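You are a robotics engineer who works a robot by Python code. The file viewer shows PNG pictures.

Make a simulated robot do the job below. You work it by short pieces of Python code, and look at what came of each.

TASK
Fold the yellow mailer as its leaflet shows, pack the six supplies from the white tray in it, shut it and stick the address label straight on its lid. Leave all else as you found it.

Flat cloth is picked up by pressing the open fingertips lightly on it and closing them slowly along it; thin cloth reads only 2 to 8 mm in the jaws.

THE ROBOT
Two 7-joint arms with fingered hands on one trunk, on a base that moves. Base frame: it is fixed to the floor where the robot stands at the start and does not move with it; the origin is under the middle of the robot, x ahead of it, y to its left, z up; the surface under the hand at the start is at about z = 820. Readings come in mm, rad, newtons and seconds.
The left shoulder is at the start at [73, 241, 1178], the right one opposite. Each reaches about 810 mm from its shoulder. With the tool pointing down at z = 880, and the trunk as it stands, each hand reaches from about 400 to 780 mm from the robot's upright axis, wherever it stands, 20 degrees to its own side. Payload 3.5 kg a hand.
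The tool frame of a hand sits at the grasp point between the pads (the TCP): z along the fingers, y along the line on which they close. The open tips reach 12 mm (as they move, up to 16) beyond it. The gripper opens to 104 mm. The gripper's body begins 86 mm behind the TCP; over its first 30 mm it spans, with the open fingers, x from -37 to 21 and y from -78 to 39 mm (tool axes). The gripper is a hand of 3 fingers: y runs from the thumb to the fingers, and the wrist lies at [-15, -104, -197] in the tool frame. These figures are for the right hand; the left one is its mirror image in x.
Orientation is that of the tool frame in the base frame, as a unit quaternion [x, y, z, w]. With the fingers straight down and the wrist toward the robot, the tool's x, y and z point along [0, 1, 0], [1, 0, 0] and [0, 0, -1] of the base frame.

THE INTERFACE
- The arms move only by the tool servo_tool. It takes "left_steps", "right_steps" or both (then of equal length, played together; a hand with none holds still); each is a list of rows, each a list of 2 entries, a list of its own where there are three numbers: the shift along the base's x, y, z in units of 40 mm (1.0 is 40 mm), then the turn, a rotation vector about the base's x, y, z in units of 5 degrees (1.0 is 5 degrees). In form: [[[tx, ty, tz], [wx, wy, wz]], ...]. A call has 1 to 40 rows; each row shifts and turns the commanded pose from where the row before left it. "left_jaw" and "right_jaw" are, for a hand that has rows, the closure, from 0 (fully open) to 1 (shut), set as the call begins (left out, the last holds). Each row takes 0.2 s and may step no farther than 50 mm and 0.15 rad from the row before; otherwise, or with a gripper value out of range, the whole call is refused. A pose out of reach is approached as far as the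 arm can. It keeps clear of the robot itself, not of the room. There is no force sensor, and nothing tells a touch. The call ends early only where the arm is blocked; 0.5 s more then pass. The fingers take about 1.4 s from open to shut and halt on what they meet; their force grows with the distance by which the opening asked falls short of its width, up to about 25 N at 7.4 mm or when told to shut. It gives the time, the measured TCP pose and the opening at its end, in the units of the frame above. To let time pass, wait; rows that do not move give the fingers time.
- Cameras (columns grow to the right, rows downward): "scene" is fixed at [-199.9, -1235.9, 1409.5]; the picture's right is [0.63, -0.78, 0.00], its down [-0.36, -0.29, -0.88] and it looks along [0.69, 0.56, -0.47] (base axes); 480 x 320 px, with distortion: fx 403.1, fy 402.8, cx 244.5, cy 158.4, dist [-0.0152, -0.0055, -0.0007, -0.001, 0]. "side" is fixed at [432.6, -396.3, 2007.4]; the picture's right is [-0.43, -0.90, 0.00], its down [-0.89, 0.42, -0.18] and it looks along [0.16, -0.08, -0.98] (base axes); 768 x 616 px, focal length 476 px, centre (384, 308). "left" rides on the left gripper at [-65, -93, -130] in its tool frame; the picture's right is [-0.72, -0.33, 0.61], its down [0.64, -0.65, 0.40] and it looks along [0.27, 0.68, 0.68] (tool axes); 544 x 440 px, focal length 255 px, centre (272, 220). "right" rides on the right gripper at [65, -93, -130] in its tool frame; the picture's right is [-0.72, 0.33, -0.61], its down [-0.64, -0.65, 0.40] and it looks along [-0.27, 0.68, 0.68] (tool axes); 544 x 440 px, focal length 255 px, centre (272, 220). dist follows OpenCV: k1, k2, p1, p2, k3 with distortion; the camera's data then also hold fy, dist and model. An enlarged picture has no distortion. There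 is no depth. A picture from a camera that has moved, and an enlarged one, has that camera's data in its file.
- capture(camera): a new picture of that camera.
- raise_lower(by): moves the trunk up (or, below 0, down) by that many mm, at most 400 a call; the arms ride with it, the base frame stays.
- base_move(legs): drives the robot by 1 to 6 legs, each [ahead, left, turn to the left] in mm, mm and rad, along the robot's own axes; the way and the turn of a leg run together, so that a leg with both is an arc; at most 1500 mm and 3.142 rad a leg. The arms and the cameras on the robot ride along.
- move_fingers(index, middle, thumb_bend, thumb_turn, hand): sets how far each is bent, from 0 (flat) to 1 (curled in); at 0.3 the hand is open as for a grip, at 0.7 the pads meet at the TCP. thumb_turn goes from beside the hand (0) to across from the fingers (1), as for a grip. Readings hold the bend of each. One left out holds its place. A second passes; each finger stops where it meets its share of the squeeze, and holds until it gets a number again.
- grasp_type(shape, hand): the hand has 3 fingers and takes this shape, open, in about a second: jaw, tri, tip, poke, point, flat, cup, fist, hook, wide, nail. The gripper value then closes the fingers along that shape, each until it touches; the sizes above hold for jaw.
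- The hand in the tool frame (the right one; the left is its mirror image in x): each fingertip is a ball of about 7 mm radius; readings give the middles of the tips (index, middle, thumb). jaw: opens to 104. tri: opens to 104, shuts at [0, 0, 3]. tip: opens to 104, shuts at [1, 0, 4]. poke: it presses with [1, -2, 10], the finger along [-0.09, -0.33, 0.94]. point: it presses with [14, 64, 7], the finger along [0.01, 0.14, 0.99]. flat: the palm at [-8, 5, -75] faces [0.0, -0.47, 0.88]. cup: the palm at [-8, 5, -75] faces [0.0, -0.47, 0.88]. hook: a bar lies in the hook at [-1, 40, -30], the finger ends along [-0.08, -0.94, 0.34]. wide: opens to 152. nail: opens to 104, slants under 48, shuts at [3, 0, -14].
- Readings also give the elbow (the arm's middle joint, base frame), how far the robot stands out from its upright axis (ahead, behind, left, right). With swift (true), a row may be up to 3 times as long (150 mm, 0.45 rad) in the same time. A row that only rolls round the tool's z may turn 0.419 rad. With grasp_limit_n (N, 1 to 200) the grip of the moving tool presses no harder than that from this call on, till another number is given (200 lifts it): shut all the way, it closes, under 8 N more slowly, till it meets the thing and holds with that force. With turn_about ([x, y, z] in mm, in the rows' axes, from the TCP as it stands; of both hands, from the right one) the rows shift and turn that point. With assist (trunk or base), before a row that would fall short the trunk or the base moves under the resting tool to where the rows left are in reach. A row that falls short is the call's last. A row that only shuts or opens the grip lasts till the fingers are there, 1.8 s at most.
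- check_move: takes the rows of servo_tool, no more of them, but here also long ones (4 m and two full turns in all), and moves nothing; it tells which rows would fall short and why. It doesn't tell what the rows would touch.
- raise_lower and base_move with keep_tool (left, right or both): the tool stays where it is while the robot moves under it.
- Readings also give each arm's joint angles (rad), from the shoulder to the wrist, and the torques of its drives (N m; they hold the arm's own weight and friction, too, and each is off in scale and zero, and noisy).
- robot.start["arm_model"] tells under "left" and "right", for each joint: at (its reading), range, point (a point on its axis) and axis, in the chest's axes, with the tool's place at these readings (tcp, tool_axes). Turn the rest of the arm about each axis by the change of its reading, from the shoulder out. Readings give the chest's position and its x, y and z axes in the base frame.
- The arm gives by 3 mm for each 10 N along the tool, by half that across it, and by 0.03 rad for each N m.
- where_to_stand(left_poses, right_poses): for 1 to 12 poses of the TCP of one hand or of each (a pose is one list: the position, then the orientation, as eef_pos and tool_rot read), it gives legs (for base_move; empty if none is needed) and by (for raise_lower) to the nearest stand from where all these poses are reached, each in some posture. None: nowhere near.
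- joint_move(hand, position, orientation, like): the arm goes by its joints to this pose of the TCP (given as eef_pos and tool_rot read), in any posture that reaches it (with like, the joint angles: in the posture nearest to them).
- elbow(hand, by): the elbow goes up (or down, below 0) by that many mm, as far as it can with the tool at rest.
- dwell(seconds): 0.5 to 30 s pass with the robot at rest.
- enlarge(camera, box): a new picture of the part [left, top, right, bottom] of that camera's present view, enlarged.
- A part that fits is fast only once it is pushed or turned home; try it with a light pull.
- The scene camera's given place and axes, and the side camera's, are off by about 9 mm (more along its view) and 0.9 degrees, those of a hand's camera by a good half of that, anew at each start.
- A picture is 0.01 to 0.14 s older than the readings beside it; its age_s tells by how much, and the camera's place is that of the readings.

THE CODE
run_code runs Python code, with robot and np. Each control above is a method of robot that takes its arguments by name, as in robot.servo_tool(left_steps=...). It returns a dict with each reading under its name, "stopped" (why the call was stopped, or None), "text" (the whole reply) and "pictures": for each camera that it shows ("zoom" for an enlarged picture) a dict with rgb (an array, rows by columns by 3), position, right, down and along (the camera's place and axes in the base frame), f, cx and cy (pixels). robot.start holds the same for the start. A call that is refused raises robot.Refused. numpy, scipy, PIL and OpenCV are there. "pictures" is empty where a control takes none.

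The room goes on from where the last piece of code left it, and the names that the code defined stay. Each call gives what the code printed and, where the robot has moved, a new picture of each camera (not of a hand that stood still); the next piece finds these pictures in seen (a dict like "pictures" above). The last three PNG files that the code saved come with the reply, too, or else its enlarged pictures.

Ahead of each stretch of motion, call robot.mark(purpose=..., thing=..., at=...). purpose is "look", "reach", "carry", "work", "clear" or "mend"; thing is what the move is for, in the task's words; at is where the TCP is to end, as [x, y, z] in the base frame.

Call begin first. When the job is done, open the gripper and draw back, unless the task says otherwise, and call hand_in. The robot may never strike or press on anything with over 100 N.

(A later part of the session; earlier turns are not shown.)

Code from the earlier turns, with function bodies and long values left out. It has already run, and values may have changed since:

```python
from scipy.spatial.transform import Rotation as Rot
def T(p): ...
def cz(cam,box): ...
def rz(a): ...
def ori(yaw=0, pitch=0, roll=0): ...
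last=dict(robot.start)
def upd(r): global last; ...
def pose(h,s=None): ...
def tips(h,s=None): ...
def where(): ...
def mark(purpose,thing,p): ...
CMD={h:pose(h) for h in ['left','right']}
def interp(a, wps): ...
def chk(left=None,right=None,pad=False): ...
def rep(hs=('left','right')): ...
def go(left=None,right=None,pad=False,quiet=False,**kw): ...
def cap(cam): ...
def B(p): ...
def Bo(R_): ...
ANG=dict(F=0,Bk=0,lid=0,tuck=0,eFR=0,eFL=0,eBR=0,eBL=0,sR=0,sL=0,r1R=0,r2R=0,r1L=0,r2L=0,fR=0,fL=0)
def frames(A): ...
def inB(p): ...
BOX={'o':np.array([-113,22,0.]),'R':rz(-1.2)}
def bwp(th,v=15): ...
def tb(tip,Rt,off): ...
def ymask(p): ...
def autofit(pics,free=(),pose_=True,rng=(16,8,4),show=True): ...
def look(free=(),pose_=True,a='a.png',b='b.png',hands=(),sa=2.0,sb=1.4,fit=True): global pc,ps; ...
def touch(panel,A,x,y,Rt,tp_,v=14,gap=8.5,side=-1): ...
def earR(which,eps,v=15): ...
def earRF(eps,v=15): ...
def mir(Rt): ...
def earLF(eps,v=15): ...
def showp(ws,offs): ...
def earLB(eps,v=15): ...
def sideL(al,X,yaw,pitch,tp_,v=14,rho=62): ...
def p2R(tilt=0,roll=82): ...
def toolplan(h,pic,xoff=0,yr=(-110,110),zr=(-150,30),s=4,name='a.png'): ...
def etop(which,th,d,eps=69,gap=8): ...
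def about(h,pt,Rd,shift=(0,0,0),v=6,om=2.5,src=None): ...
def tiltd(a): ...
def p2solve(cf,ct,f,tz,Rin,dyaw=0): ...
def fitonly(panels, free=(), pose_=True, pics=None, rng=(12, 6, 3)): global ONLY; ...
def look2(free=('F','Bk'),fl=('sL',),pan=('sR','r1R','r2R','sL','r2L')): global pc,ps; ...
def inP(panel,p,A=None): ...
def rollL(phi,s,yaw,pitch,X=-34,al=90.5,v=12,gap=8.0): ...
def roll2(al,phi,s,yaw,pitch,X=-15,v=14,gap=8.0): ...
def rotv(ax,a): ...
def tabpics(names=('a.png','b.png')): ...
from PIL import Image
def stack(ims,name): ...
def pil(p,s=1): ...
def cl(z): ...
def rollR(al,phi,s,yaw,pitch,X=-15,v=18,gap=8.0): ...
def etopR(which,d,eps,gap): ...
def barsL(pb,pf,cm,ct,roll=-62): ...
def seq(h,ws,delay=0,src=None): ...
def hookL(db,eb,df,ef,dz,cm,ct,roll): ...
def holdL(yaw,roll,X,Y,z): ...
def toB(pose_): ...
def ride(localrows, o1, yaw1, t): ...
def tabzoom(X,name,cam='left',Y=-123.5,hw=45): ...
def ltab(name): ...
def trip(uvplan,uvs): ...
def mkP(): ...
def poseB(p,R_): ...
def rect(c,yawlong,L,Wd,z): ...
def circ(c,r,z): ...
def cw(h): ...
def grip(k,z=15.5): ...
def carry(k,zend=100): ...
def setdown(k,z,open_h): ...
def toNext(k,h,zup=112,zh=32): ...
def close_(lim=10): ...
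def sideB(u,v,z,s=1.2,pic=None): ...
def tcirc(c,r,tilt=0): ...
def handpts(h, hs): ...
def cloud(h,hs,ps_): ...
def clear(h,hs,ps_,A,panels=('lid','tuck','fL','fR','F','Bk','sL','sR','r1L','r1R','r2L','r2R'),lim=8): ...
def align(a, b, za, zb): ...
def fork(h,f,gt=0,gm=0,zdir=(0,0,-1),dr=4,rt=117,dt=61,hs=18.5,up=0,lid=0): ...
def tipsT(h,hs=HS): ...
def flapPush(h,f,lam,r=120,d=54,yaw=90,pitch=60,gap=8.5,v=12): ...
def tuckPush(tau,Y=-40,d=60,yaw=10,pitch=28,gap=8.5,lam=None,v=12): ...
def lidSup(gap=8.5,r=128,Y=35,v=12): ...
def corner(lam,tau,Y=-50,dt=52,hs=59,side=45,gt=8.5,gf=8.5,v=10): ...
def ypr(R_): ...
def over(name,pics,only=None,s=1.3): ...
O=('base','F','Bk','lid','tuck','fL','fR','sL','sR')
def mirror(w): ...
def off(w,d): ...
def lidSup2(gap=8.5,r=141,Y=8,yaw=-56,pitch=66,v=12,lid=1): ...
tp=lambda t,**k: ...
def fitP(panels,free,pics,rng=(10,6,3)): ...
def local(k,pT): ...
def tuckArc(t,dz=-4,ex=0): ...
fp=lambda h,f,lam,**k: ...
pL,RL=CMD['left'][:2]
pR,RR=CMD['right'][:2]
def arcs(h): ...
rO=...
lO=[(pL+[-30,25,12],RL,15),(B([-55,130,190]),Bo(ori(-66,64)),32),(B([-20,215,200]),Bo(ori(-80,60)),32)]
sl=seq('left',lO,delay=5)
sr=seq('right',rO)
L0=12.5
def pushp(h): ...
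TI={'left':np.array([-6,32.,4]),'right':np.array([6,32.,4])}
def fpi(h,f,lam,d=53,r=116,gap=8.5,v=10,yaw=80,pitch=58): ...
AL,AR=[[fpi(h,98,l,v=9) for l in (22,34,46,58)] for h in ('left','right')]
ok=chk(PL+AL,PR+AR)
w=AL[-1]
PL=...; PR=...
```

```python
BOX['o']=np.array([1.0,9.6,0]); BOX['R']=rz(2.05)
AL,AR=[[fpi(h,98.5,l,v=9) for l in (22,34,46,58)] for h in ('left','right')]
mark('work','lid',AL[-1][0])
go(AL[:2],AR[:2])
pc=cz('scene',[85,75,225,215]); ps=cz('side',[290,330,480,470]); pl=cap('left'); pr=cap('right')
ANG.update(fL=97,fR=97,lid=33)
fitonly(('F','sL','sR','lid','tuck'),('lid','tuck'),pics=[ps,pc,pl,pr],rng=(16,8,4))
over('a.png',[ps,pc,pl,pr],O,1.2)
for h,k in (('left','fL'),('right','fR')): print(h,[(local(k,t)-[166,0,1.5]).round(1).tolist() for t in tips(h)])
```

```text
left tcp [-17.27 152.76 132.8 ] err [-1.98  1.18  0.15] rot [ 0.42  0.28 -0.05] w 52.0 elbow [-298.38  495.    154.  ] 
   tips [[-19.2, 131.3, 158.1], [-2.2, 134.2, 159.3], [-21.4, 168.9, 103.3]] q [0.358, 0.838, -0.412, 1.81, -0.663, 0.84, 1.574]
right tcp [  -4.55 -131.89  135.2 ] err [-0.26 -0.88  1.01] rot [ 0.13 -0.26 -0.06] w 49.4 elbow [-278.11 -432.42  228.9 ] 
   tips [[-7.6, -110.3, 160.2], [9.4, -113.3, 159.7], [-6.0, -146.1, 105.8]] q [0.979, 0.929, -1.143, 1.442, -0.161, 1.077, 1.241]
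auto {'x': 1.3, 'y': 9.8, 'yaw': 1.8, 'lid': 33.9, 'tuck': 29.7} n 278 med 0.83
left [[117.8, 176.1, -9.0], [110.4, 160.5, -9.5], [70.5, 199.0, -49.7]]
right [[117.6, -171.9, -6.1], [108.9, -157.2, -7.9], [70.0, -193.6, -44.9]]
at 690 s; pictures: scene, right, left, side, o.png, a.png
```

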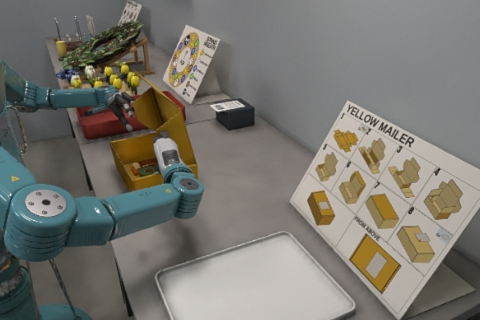

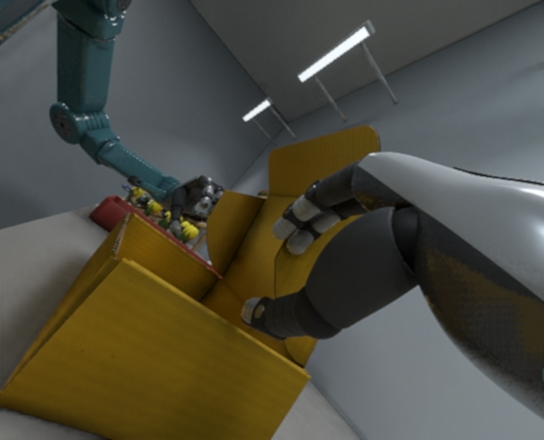

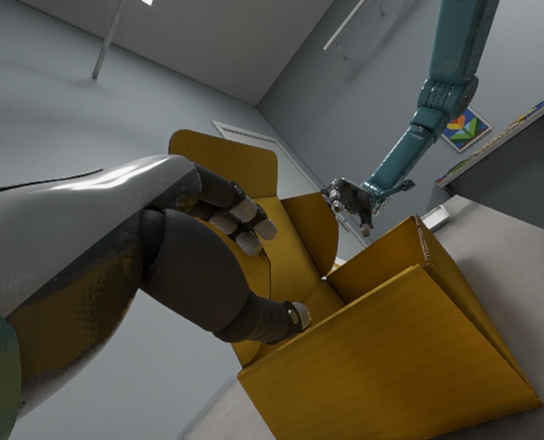

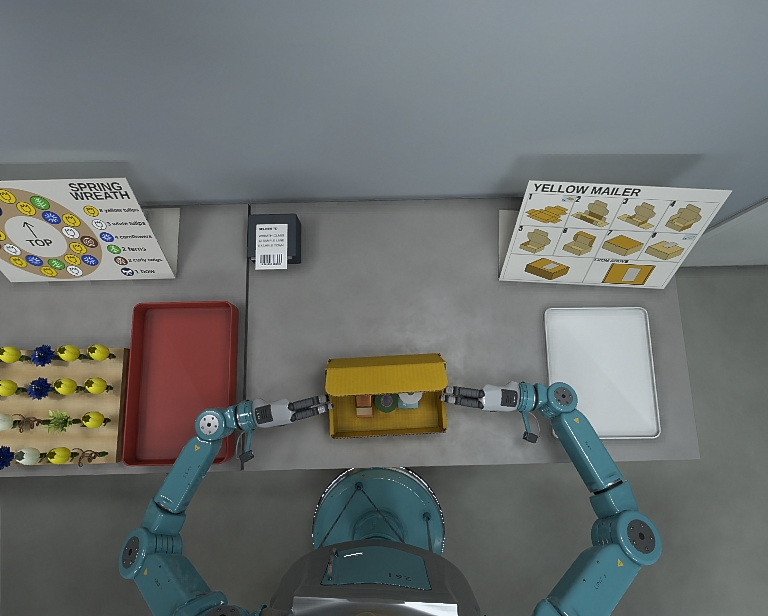

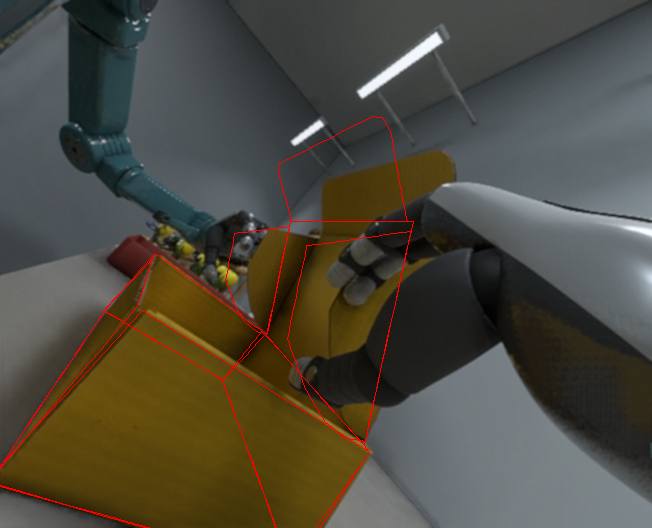

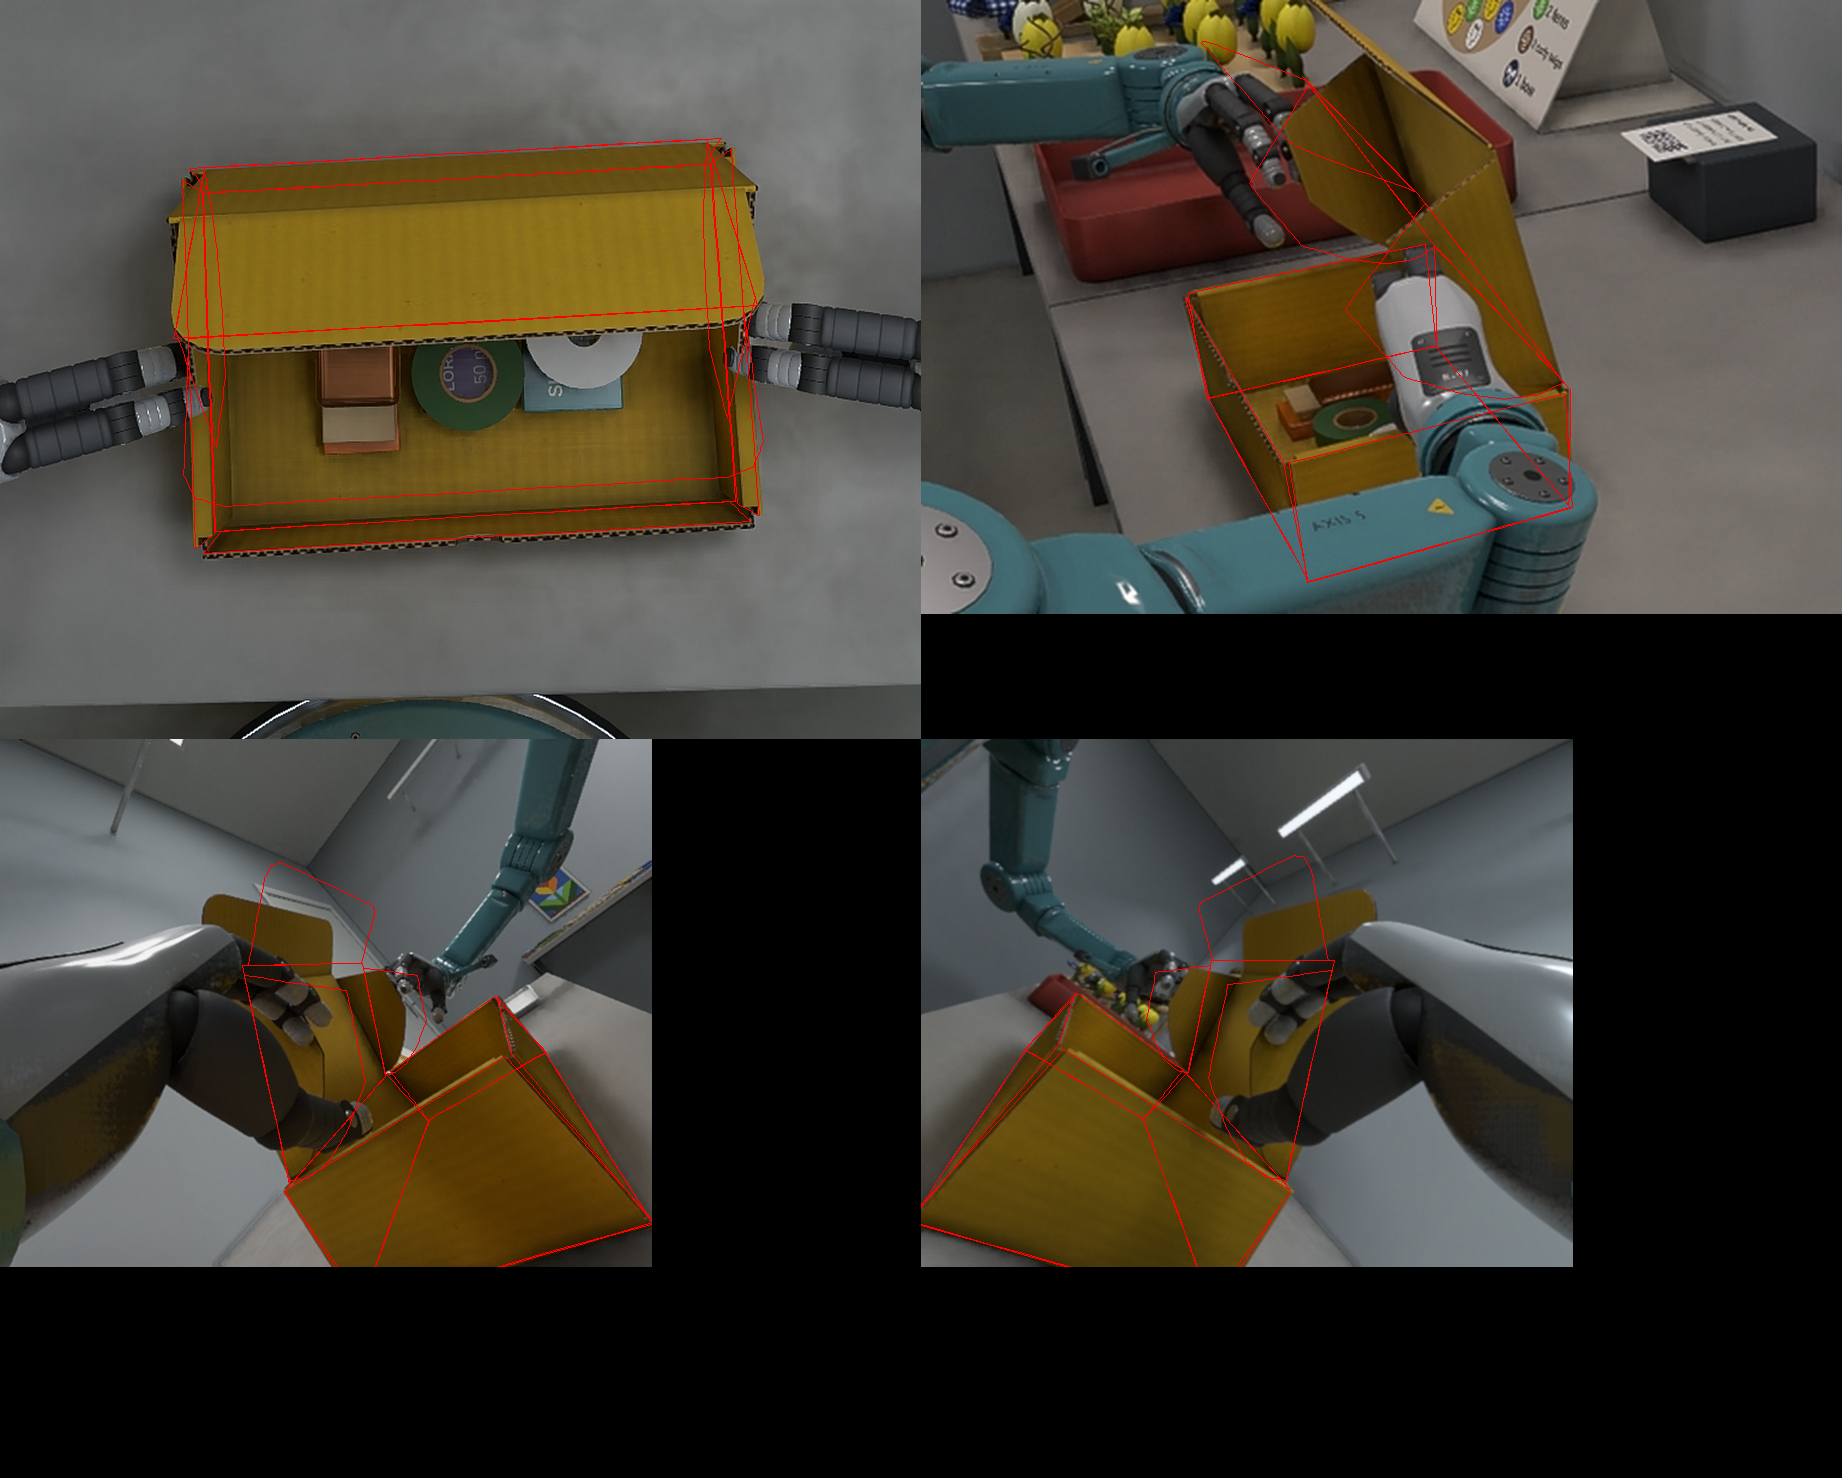

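```python
BOX['o']=np.array([1.0,9.6,0]); BOX['R']=rz(2.05)
ANG.update(lid=16,tuck=34.6,fL=92,fR=92)
fitonly(('F','sL','sR','lid','tuck','fL','fR'),('lid','tuck'),pics=[ps,pc,pl,pr],rng=(10,6,3))
for h,k in (('left','fL'),('right','fR')): print(h,[(local(k,t)-[166,0,1.5]).round(1).tolist() for t in tips(h)])
zl=cz('left',[205,310,315,400]); zr=cz('right',[235,310,345,400])
z2=cz('left',[290,240,380,312]); z3=cz('right',[170,240,260,312])
zs=cz('side',[315,345,375,393]); zs2=cz('side',[400,343,460,391])
def mosaic(name,pics,c=2,wd=900):
    ims=[pil(p) if isinstance(p,dict) else p for p in pics]; ims=[i.resize((wd,int(i.height*wd/i.width)),Image.LANCZOS) for i in ims]
    h=max(i.height for i in ims); M=Image.new('RGB',(wd*c,h*((len(ims)+c-1)//c)))
    for i,im in enumerate(ims): M.paste(im,(i%c*wd,i//c*h))
    M.save(name)
def bright(p,g=1.6): return Image.fromarray((255*(np.clip(np.asarray(p['rgb'])/255*1.3,0,1))**(1/g)).astype(np.uint8))
mosaic('a.png',[bright(z) for z in (zl,zr,z2,z3)])
mosaic('b.png',[bright(zs),bright(zs2)])
```

```text
auto {'x': 0.9, 'y': 9.3, 'yaw': 1.7, 'lid': 15.8, 'tuck': 34.5} n 516 med 0.85
left [[94.2, 210.3, -5.7], [92.1, 193.2, -7.5], [40.7, 220.6, -43.7]]
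right [[95.4, -205.7, -2.3], [91.6, -189.2, -5.2], [41.9, -214.6, -38.5]]
at 690 s; pictures: a.png, b.png
```

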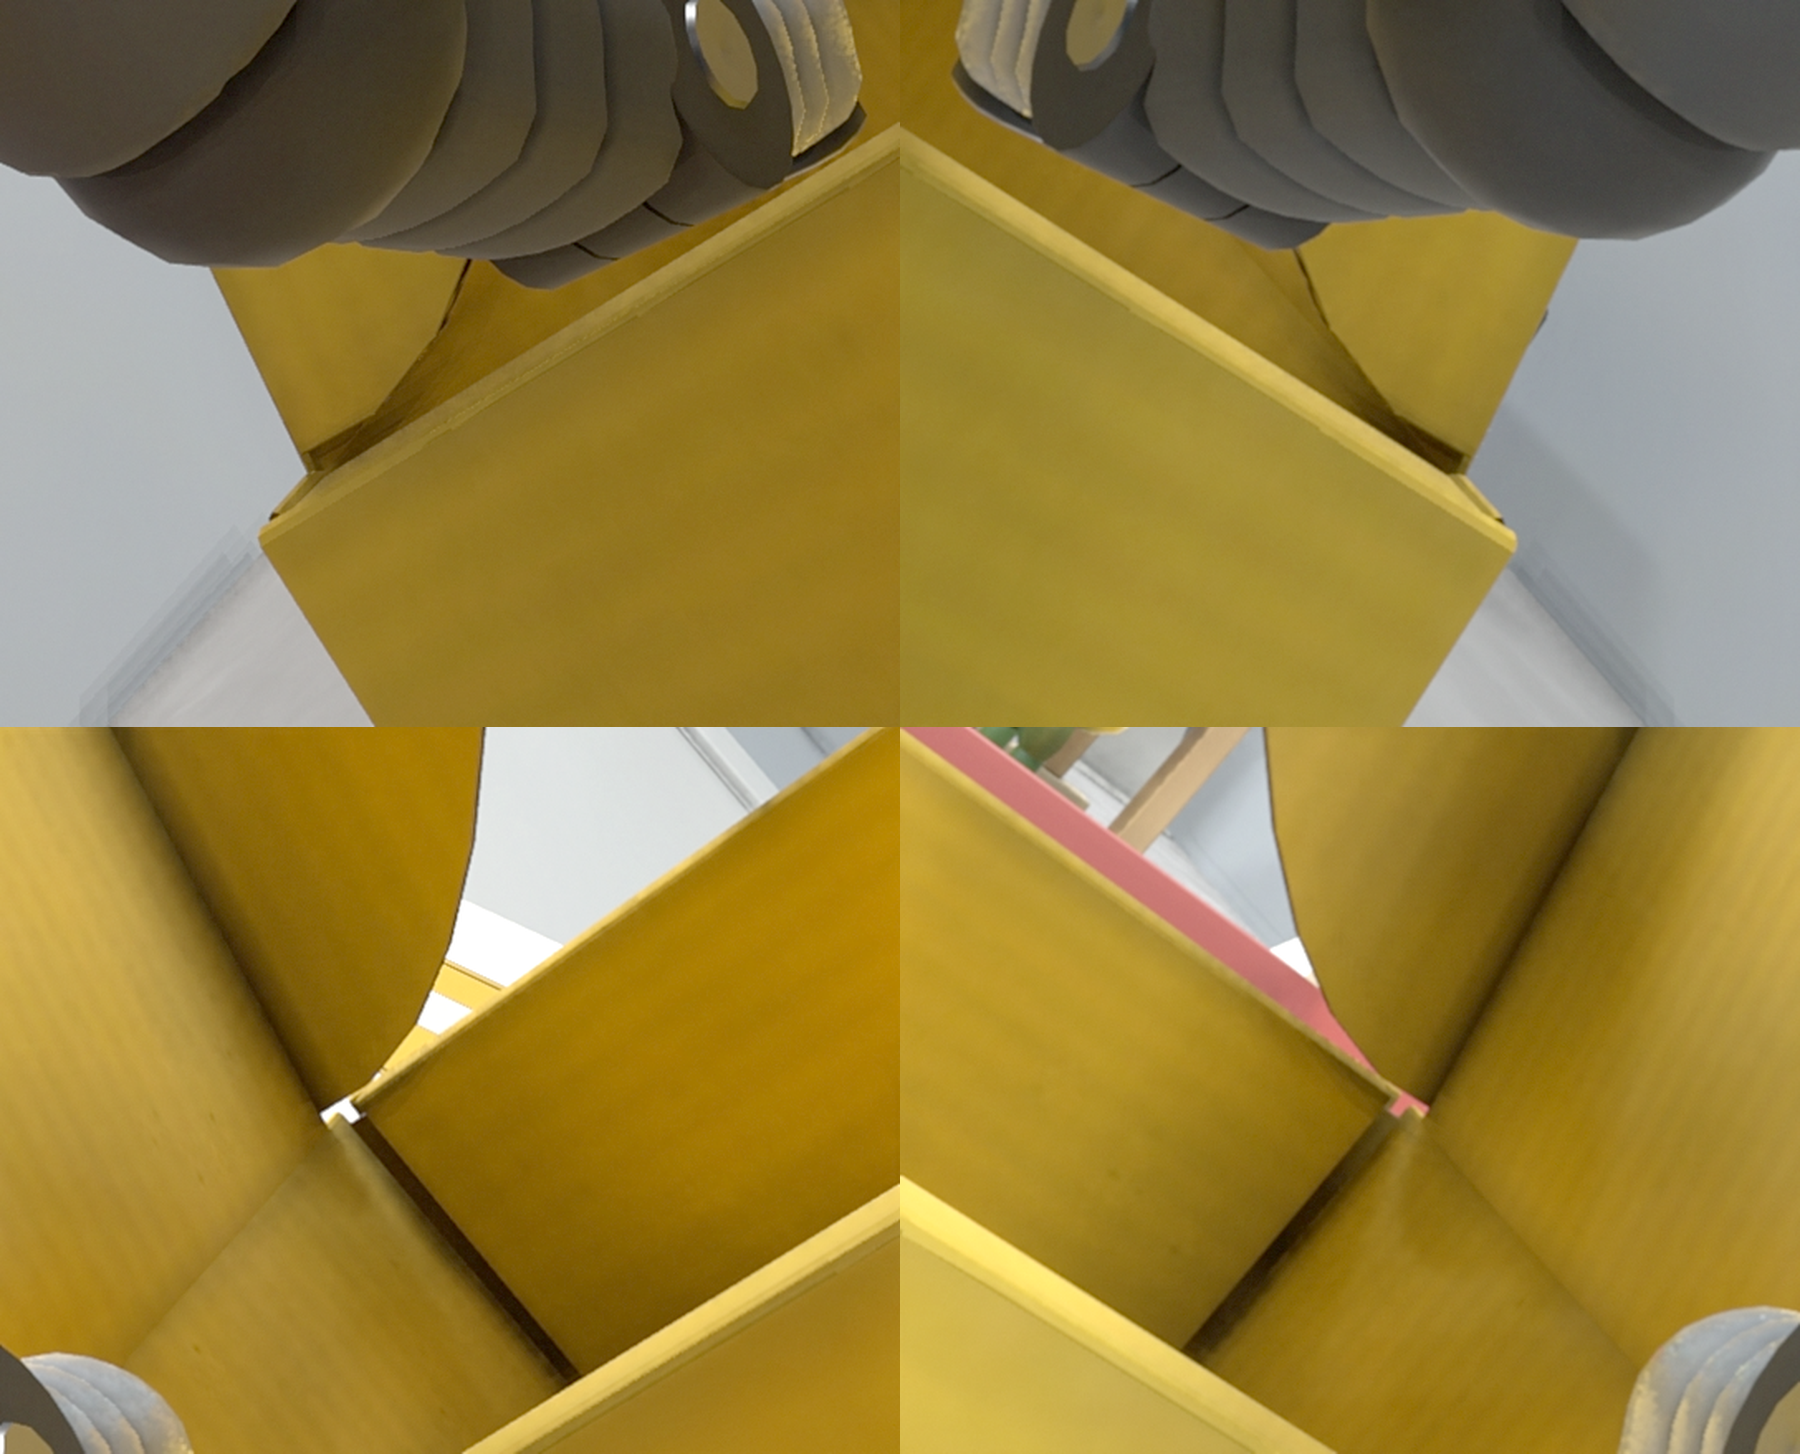

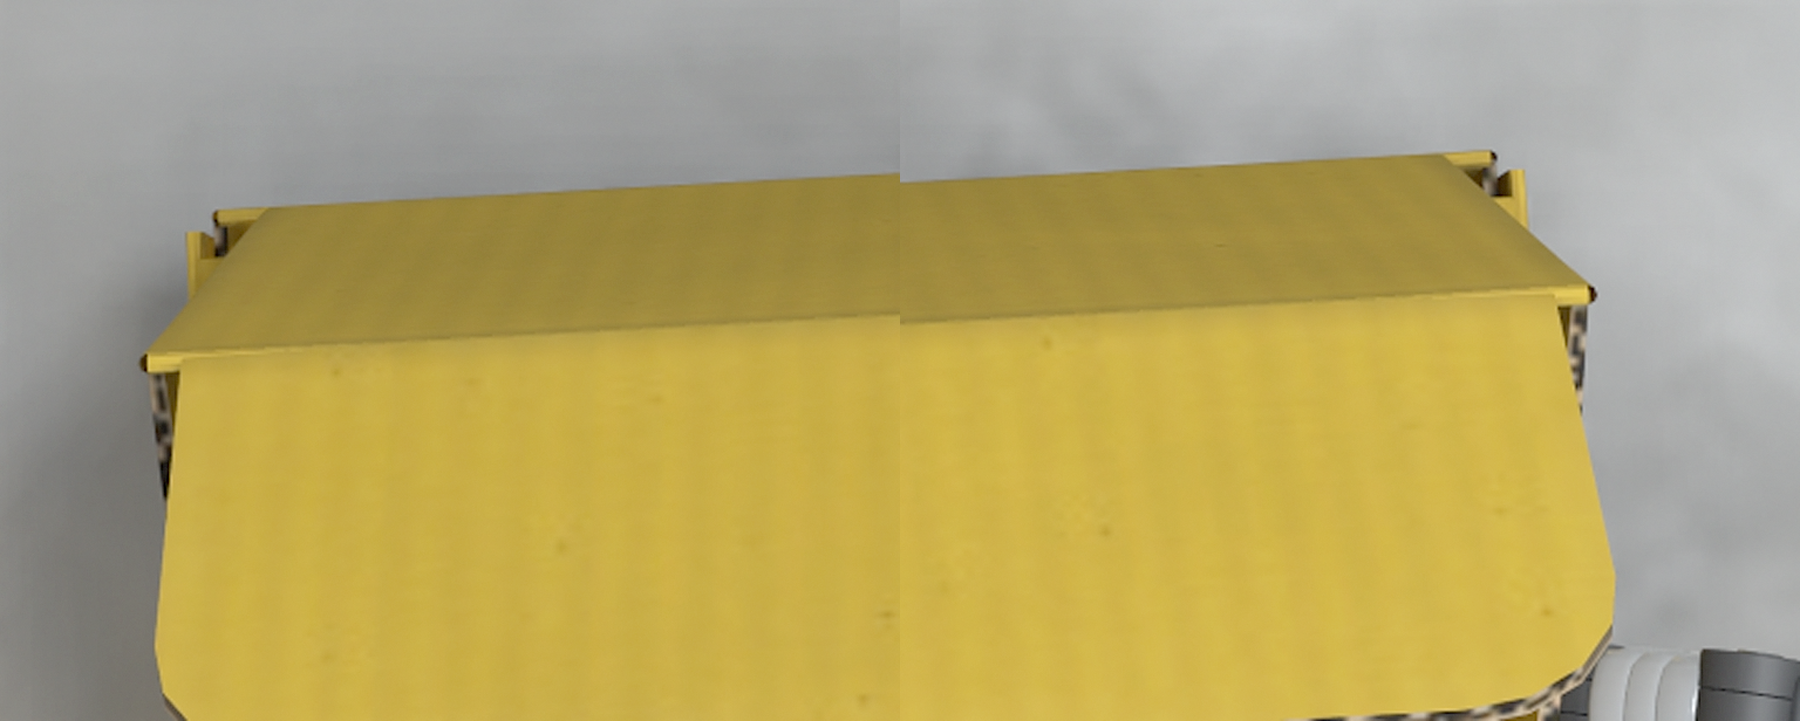

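```python
BOX['o']=np.array([1.0,9.5,0]); BOX['R']=rz(1.9)
HT=49.0
TH={'left':np.array([0,-HT-1,2.5]),'right':np.array([0,-HT-1,2.5])}; TI={'left':np.array([-6,HT,4]),'right':np.array([6,HT,4])}
def hpose(h,f,lam,tau=34.5,r=116,d=50,gt=8.5,gf=8.5,dt=46,yaw=80,v=10,om=5):
    s=1 if h=='left' else -1; k='fL' if s>0 else 'fR'
    M=frames(dict(ANG,lid=lam,tuck=tau,**{k:98}))
    Pt=(M[k]@[166+r,s*(120+d),1.5-gt,1])[:3]; L=np.linalg.norm(TI[h]-TH[h])
    q=(M['tuck']@[329.5+dt,0,1.5-gf,1])[:3]; dy=np.sqrt(max(L*L-(q[0]-Pt[0])**2-(q[2]-Pt[2])**2,1)); q[1]=Pt[1]-s*dy
    zd=np.array([np.cos(np.radians(yaw)),-s*np.sin(np.radians(yaw)),-0.3])
    R_=Bo(align(TI[h]-TH[h],q-Pt,np.array([0,0,1.]),zd))
    M2=frames(dict(ANG,lid=lam,**{k:f})); P2=(M2[k]@[166+r,s*(120+d+7*(98-f)/50),1.5-gt,1])[:3] if f!=98 else Pt
    return (B(P2)-R_@TH[h],R_,v,om)
for f,l in ((30,13),(50,13),(75,13),(98,13),(98,35),(98,56)):
    w=hpose('left',f,l); A=dict(ANG,lid=l,fL=f,tuck=34.5)
    print(f,l,inB(w[0]).round(),ypr(w[1]),'idx',inB(w[0]+w[1]@TI['left']).round(),'wr',(w[0]+w[1]@[15,-104,-197]).round(),clear('left',HT,w[:2],A,lim=16))
```

```text
30 13 [ 63. 166. 242.] ('z', array([ 0.17, -0.94, -0.28]), 'y', array([ 0.24, -0.24,  0.94])) idx [ 70. 149. 289.] wr [  8. 390. 197.] ['fL/thm0.0 0']
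50 13 [ 48. 153. 240.] ('z', array([ 0.17, -0.94, -0.28]), 'y', array([ 0.24, -0.24,  0.94])) idx [ 54. 137. 286.] wr [ -7. 377. 195.] ['fL/thm0.0 -0']
75 13 [ 36. 132. 239.] ('z', array([ 0.17, -0.94, -0.28]), 'y', array([ 0.24, -0.24,  0.94])) idx [ 43. 116. 285.] wr [-17. 356. 193.] ['tuck/idx0.0 1', 'fL/thm0.0 -1']
98 13 [ 35. 112. 238.] ('z', array([ 0.17, -0.94, -0.28]), 'y', array([ 0.24, -0.24,  0.94])) idx [ 42.  95. 284.] wr [-18. 335. 193.] ['tuck/idx0.0 0', 'fL/thm0.0 -1']
98 35 [-19. 112. 206.] ('z', array([ 0.15, -0.96, -0.22]), 'y', array([-0.13, -0.24,  0.96])) idx [-30.  95. 251.] wr [-31. 337. 153.] ['tuck/idx0.0 0', 'fL/thm0.0 -1']
98 56 [-55. 111. 159.] ('z', array([ 0.12, -0.97, -0.22]), 'y', array([-0.46, -0.25,  0.85])) idx [-82.  95. 197.] wr [-28. 337. 121.] ['tuck/idx0.0 0', 'fL/thm0.0 -1']
at 690 s; pictures: none, as the robot has not moved
```

```python
def pre(h):
    s=1 if h=='left' else -1
    a=hpose(h,28,14,gf=15,v=22)
    Rm=Rot.from_matrix([CMD[h][1],a[1]]).mean().as_matrix()
    return [(B([-22,s*182,146]),CMD[h][1],16),(B([-8,s*208,190]),Rm,28),(B([45,s*200,236]),a[1],30),a]
QL,QR=pre('left'),pre('right')
def push2(h,l=14): return [hpose(h,f,l,gf=15,v=9) for f in (46,62,76,88,98)]
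def arc2(h,l0=14): return [hpose(h,98,l,v=11) for l in (l0+3,26,36,46,55)]
ok=chk(QL+push2('left')+arc2('left'),QR+push2('right')+arc2('right'))
for w in interp(CMD['left'],QL): print(inB(w[0]).round(),[clear('left',HT,w,dict(ANG,lid=14,fL=f),lim=14) for f in (44,55)])
```

```text
37 rows: every row is in reach
[-15. 156. 137.] [[], ['fL/mid1.8 7']]
[-19. 169. 142.] [[], ['fL/mid1.5 7']]
[-22. 182. 146.] [[], ['fL/mid1.0 8']]
[-17. 191. 161.] [['fL/mid0.2 11'], ['fL/mid0.0 5']]
[-13. 199. 175.] [['fL/mid0.0 14'], []]
[ -8. 208. 190.] [[], []]
[ 10. 205. 205.] [[], []]
[ 27. 203. 221.] [[], []]
[ 45. 200. 236.] [[], []]
[ 54. 190. 239.] [[], []]
[ 64. 180. 243.] [[], []]
at 690 s; pictures: scene, side
```

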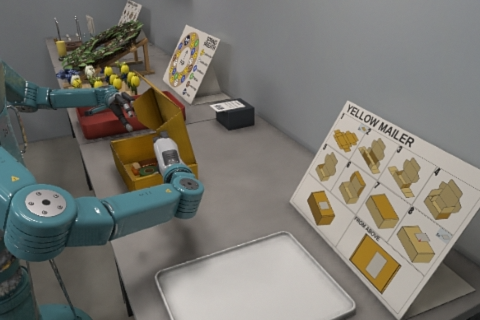

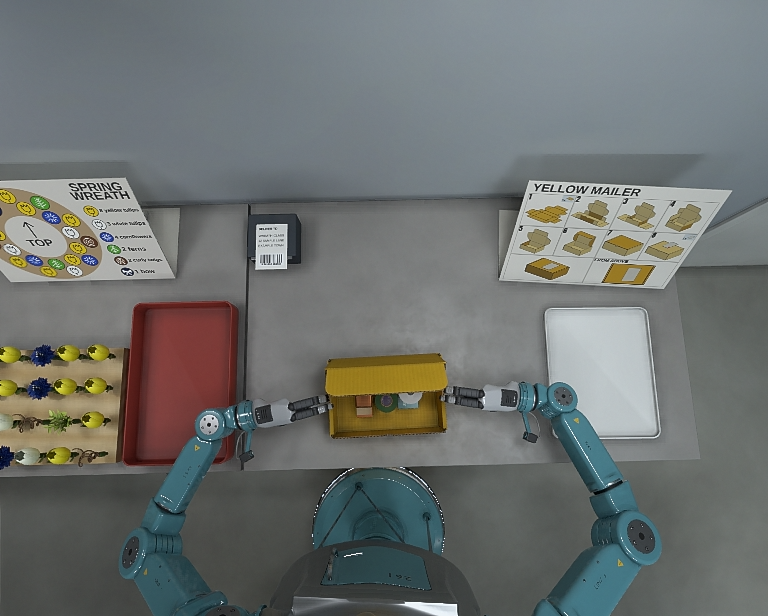

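```python
for Q in (QL,QR):
    Q[0]=off(Q[0],[-4,0,0]); Q[1]=off(Q[1],[-8,0,0])
mark('mend','lid side flaps',QL[-1][0])
go(QL,QR,left_jaw=0.19,right_jaw=cw(50.5))
for h in TI: TI[h]=np.array(last[h+'_fingertips'][0]); TH[h]=np.array(last[h+'_fingertips'][2]); print(last[h+'_fingertips'])
pc=cz('scene',[85,75,225,215]); ps=cz('side',[290,330,480,470]); pl=cap('left'); pr=cap('right')
ANG.update(fL=50,fR=50,lid=14)
fitonly(('F','sL','sR','lid','tuck','fL','fR'),('lid','tuck','fL','fR'),pics=[ps,pc,pl,pr],rng=(16,8,4))
over('a.png',[ps,pc,pl,pr],O,1.2)
```

```text
left tcp [ 57.71 192.95 245.2 ] err [-1.23  1.27  2.55] rot [-0.04  0.1  -0.37] w 84.4 elbow [-277.49  447.59  123.8 ] 
   tips [[66.0, 188.4, 293.5], [82.5, 192.2, 288.9], [45.2, 188.9, 197.1]] q [0.438, 0.62, -0.239, 1.6, -0.288, 0.876, 1.602]
right tcp [  69.22 -169.43  242.3 ] err [-1.67 -1.   -0.35] rot [-0.27 -0.31 -0.1 ] w 88.8 elbow [-249.08 -403.55  207.5 ] 
   tips [[77.1, -165.7, 291.7], [93.7, -168.4, 288.7], [56.0, -166.0, 192.0]] q [0.965, 0.777, -0.977, 1.197, 0.253, 1.178, 1.367]
[[-6.1, 48.6, 4.4], [11.4, 48.7, 5.1], [0.0, -49.8, 2.8]]
[[5.9, 49.7, 2.9], [-11.1, 51.1, 3.6], [0.4, -52.0, 3.1]]
auto {'x': 0.8, 'y': 10.7, 'yaw': 1.7, 'lid': 10.5, 'tuck': 35.4, 'fL': 55.5, 'fR': 54.4} n 300 med 0.69
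at 693 s; pictures: scene, right, left, side, o.png, a.png
```

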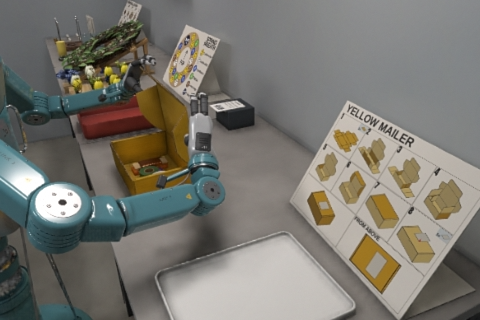

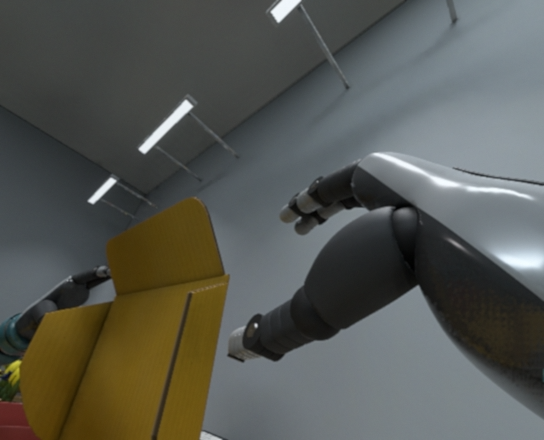

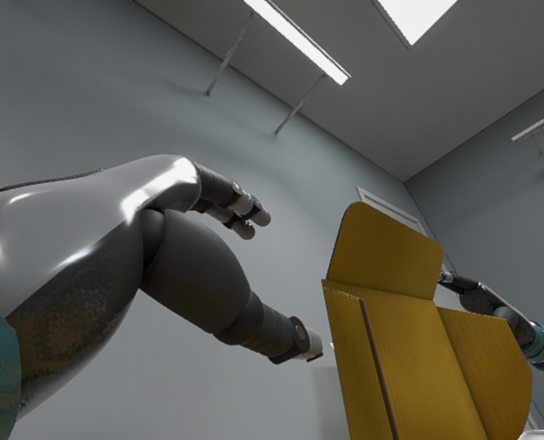

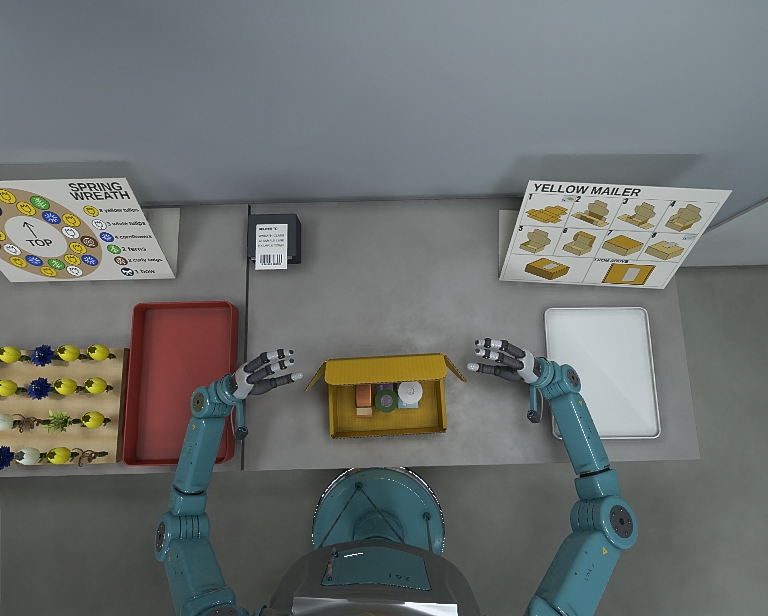

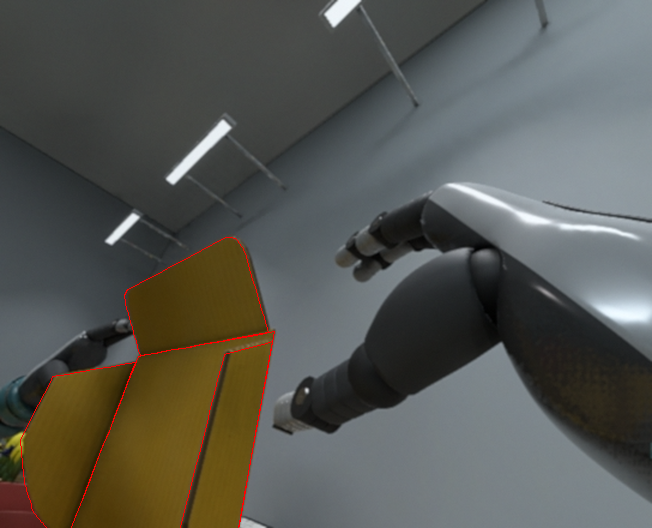

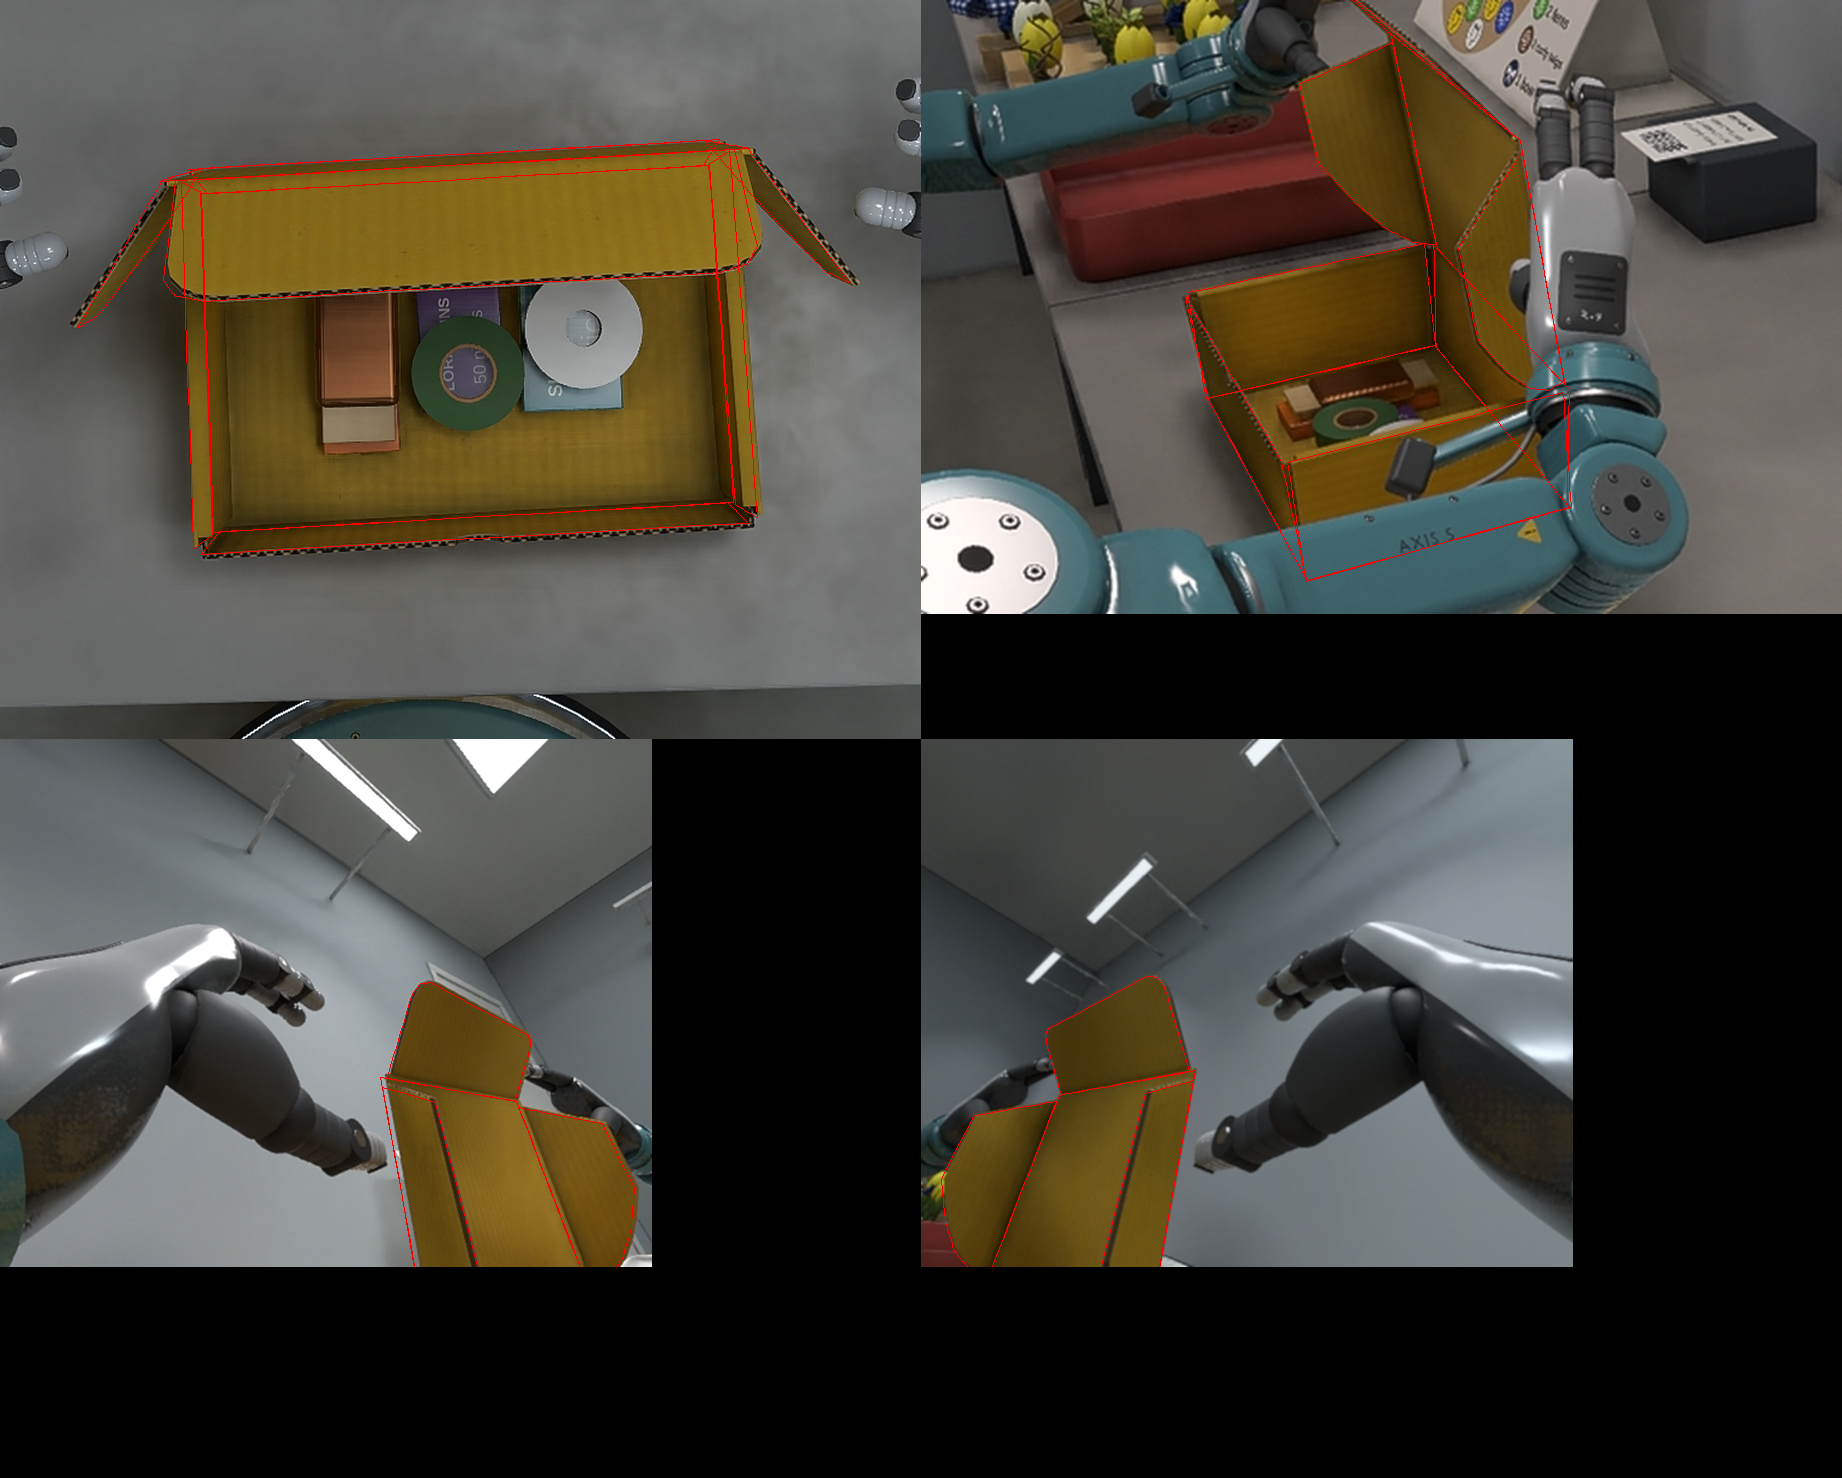

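```python
BOX['o']=np.array([0.9,10.0,0]); BOX['R']=rz(1.85)
def push2(h,l=11): return [hpose(h,f,l,tau=35,gf=15,v=10) for f in (50,62,76,88,98)]
def arc2(h): return [hpose(h,98,l,tau=t,v=10) for l,t in ((14,35.5),(24,38),(34,40),(45,41),(55,42))]
mark('work','lid',arc2('left')[-1][0])
go(push2('left')+arc2('left')[:3],push2('right')+arc2('right')[:3])
pc=cz('scene',[85,75,225,215]); ps=cz('side',[290,330,480,470]); pl=cap('left'); pr=cap('right')
ANG.update(fL=97,fR=97,lid=33,tuck=40)
fitonly(('F','sL','sR','lid','tuck'),('lid','tuck'),pics=[ps,pc,pl,pr],rng=(16,8,4))
over('a.png',[ps,pc,pl,pr],O,1.2)
for h,k in (('left','fL'),('right','fR')): print(h,(local(k,tips(h)[2])-[166,0,1.5]).round(1),(local('tuck',tips(h)[0])-[329.5,0,1.5]).round(1))
```

```text
left tcp [-21.27 116.52 206.2 ] err [-0.84 -0.68 -0.63] rot [ 0.53 -0.14 -0.02] w 82.8 elbow [-282.51  464.1   135.9 ] 
   tips [[-32.8, 94.7, 250.2], [-15.5, 96.9, 252.1], [-14.3, 130.8, 158.9]] q [0.431, 0.7, -0.379, 1.826, -0.564, 0.922, 1.401]
right tcp [-13.9  -95.05 207.2 ] err [-0.32 -1.86 -0.25] rot [-0.01 -0.16 -0.21] w 88.2 elbow [-268.02 -431.88  234.5 ] 
   tips [[-26.8, -70.6, 250.4], [-10.4, -71.6, 253.4], [-4.8, -112.6, 160.0]] q [1.028, 0.913, -1.105, 1.576, -0.073, 1.061, 1.1]
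auto {'x': 0.9, 'y': 10.3, 'yaw': 1.7, 'lid': 35.5, 'tuck': 38.5} n 330 med 0.98
left [117.4 168.4  -6.8] [ 44.8  85.3 -11.6]
right [ 117.2 -165.6   -8.3] [ 43.8 -80.1 -12.1]
at 697 s; pictures: scene, right, left, side, o.png, a.png
```

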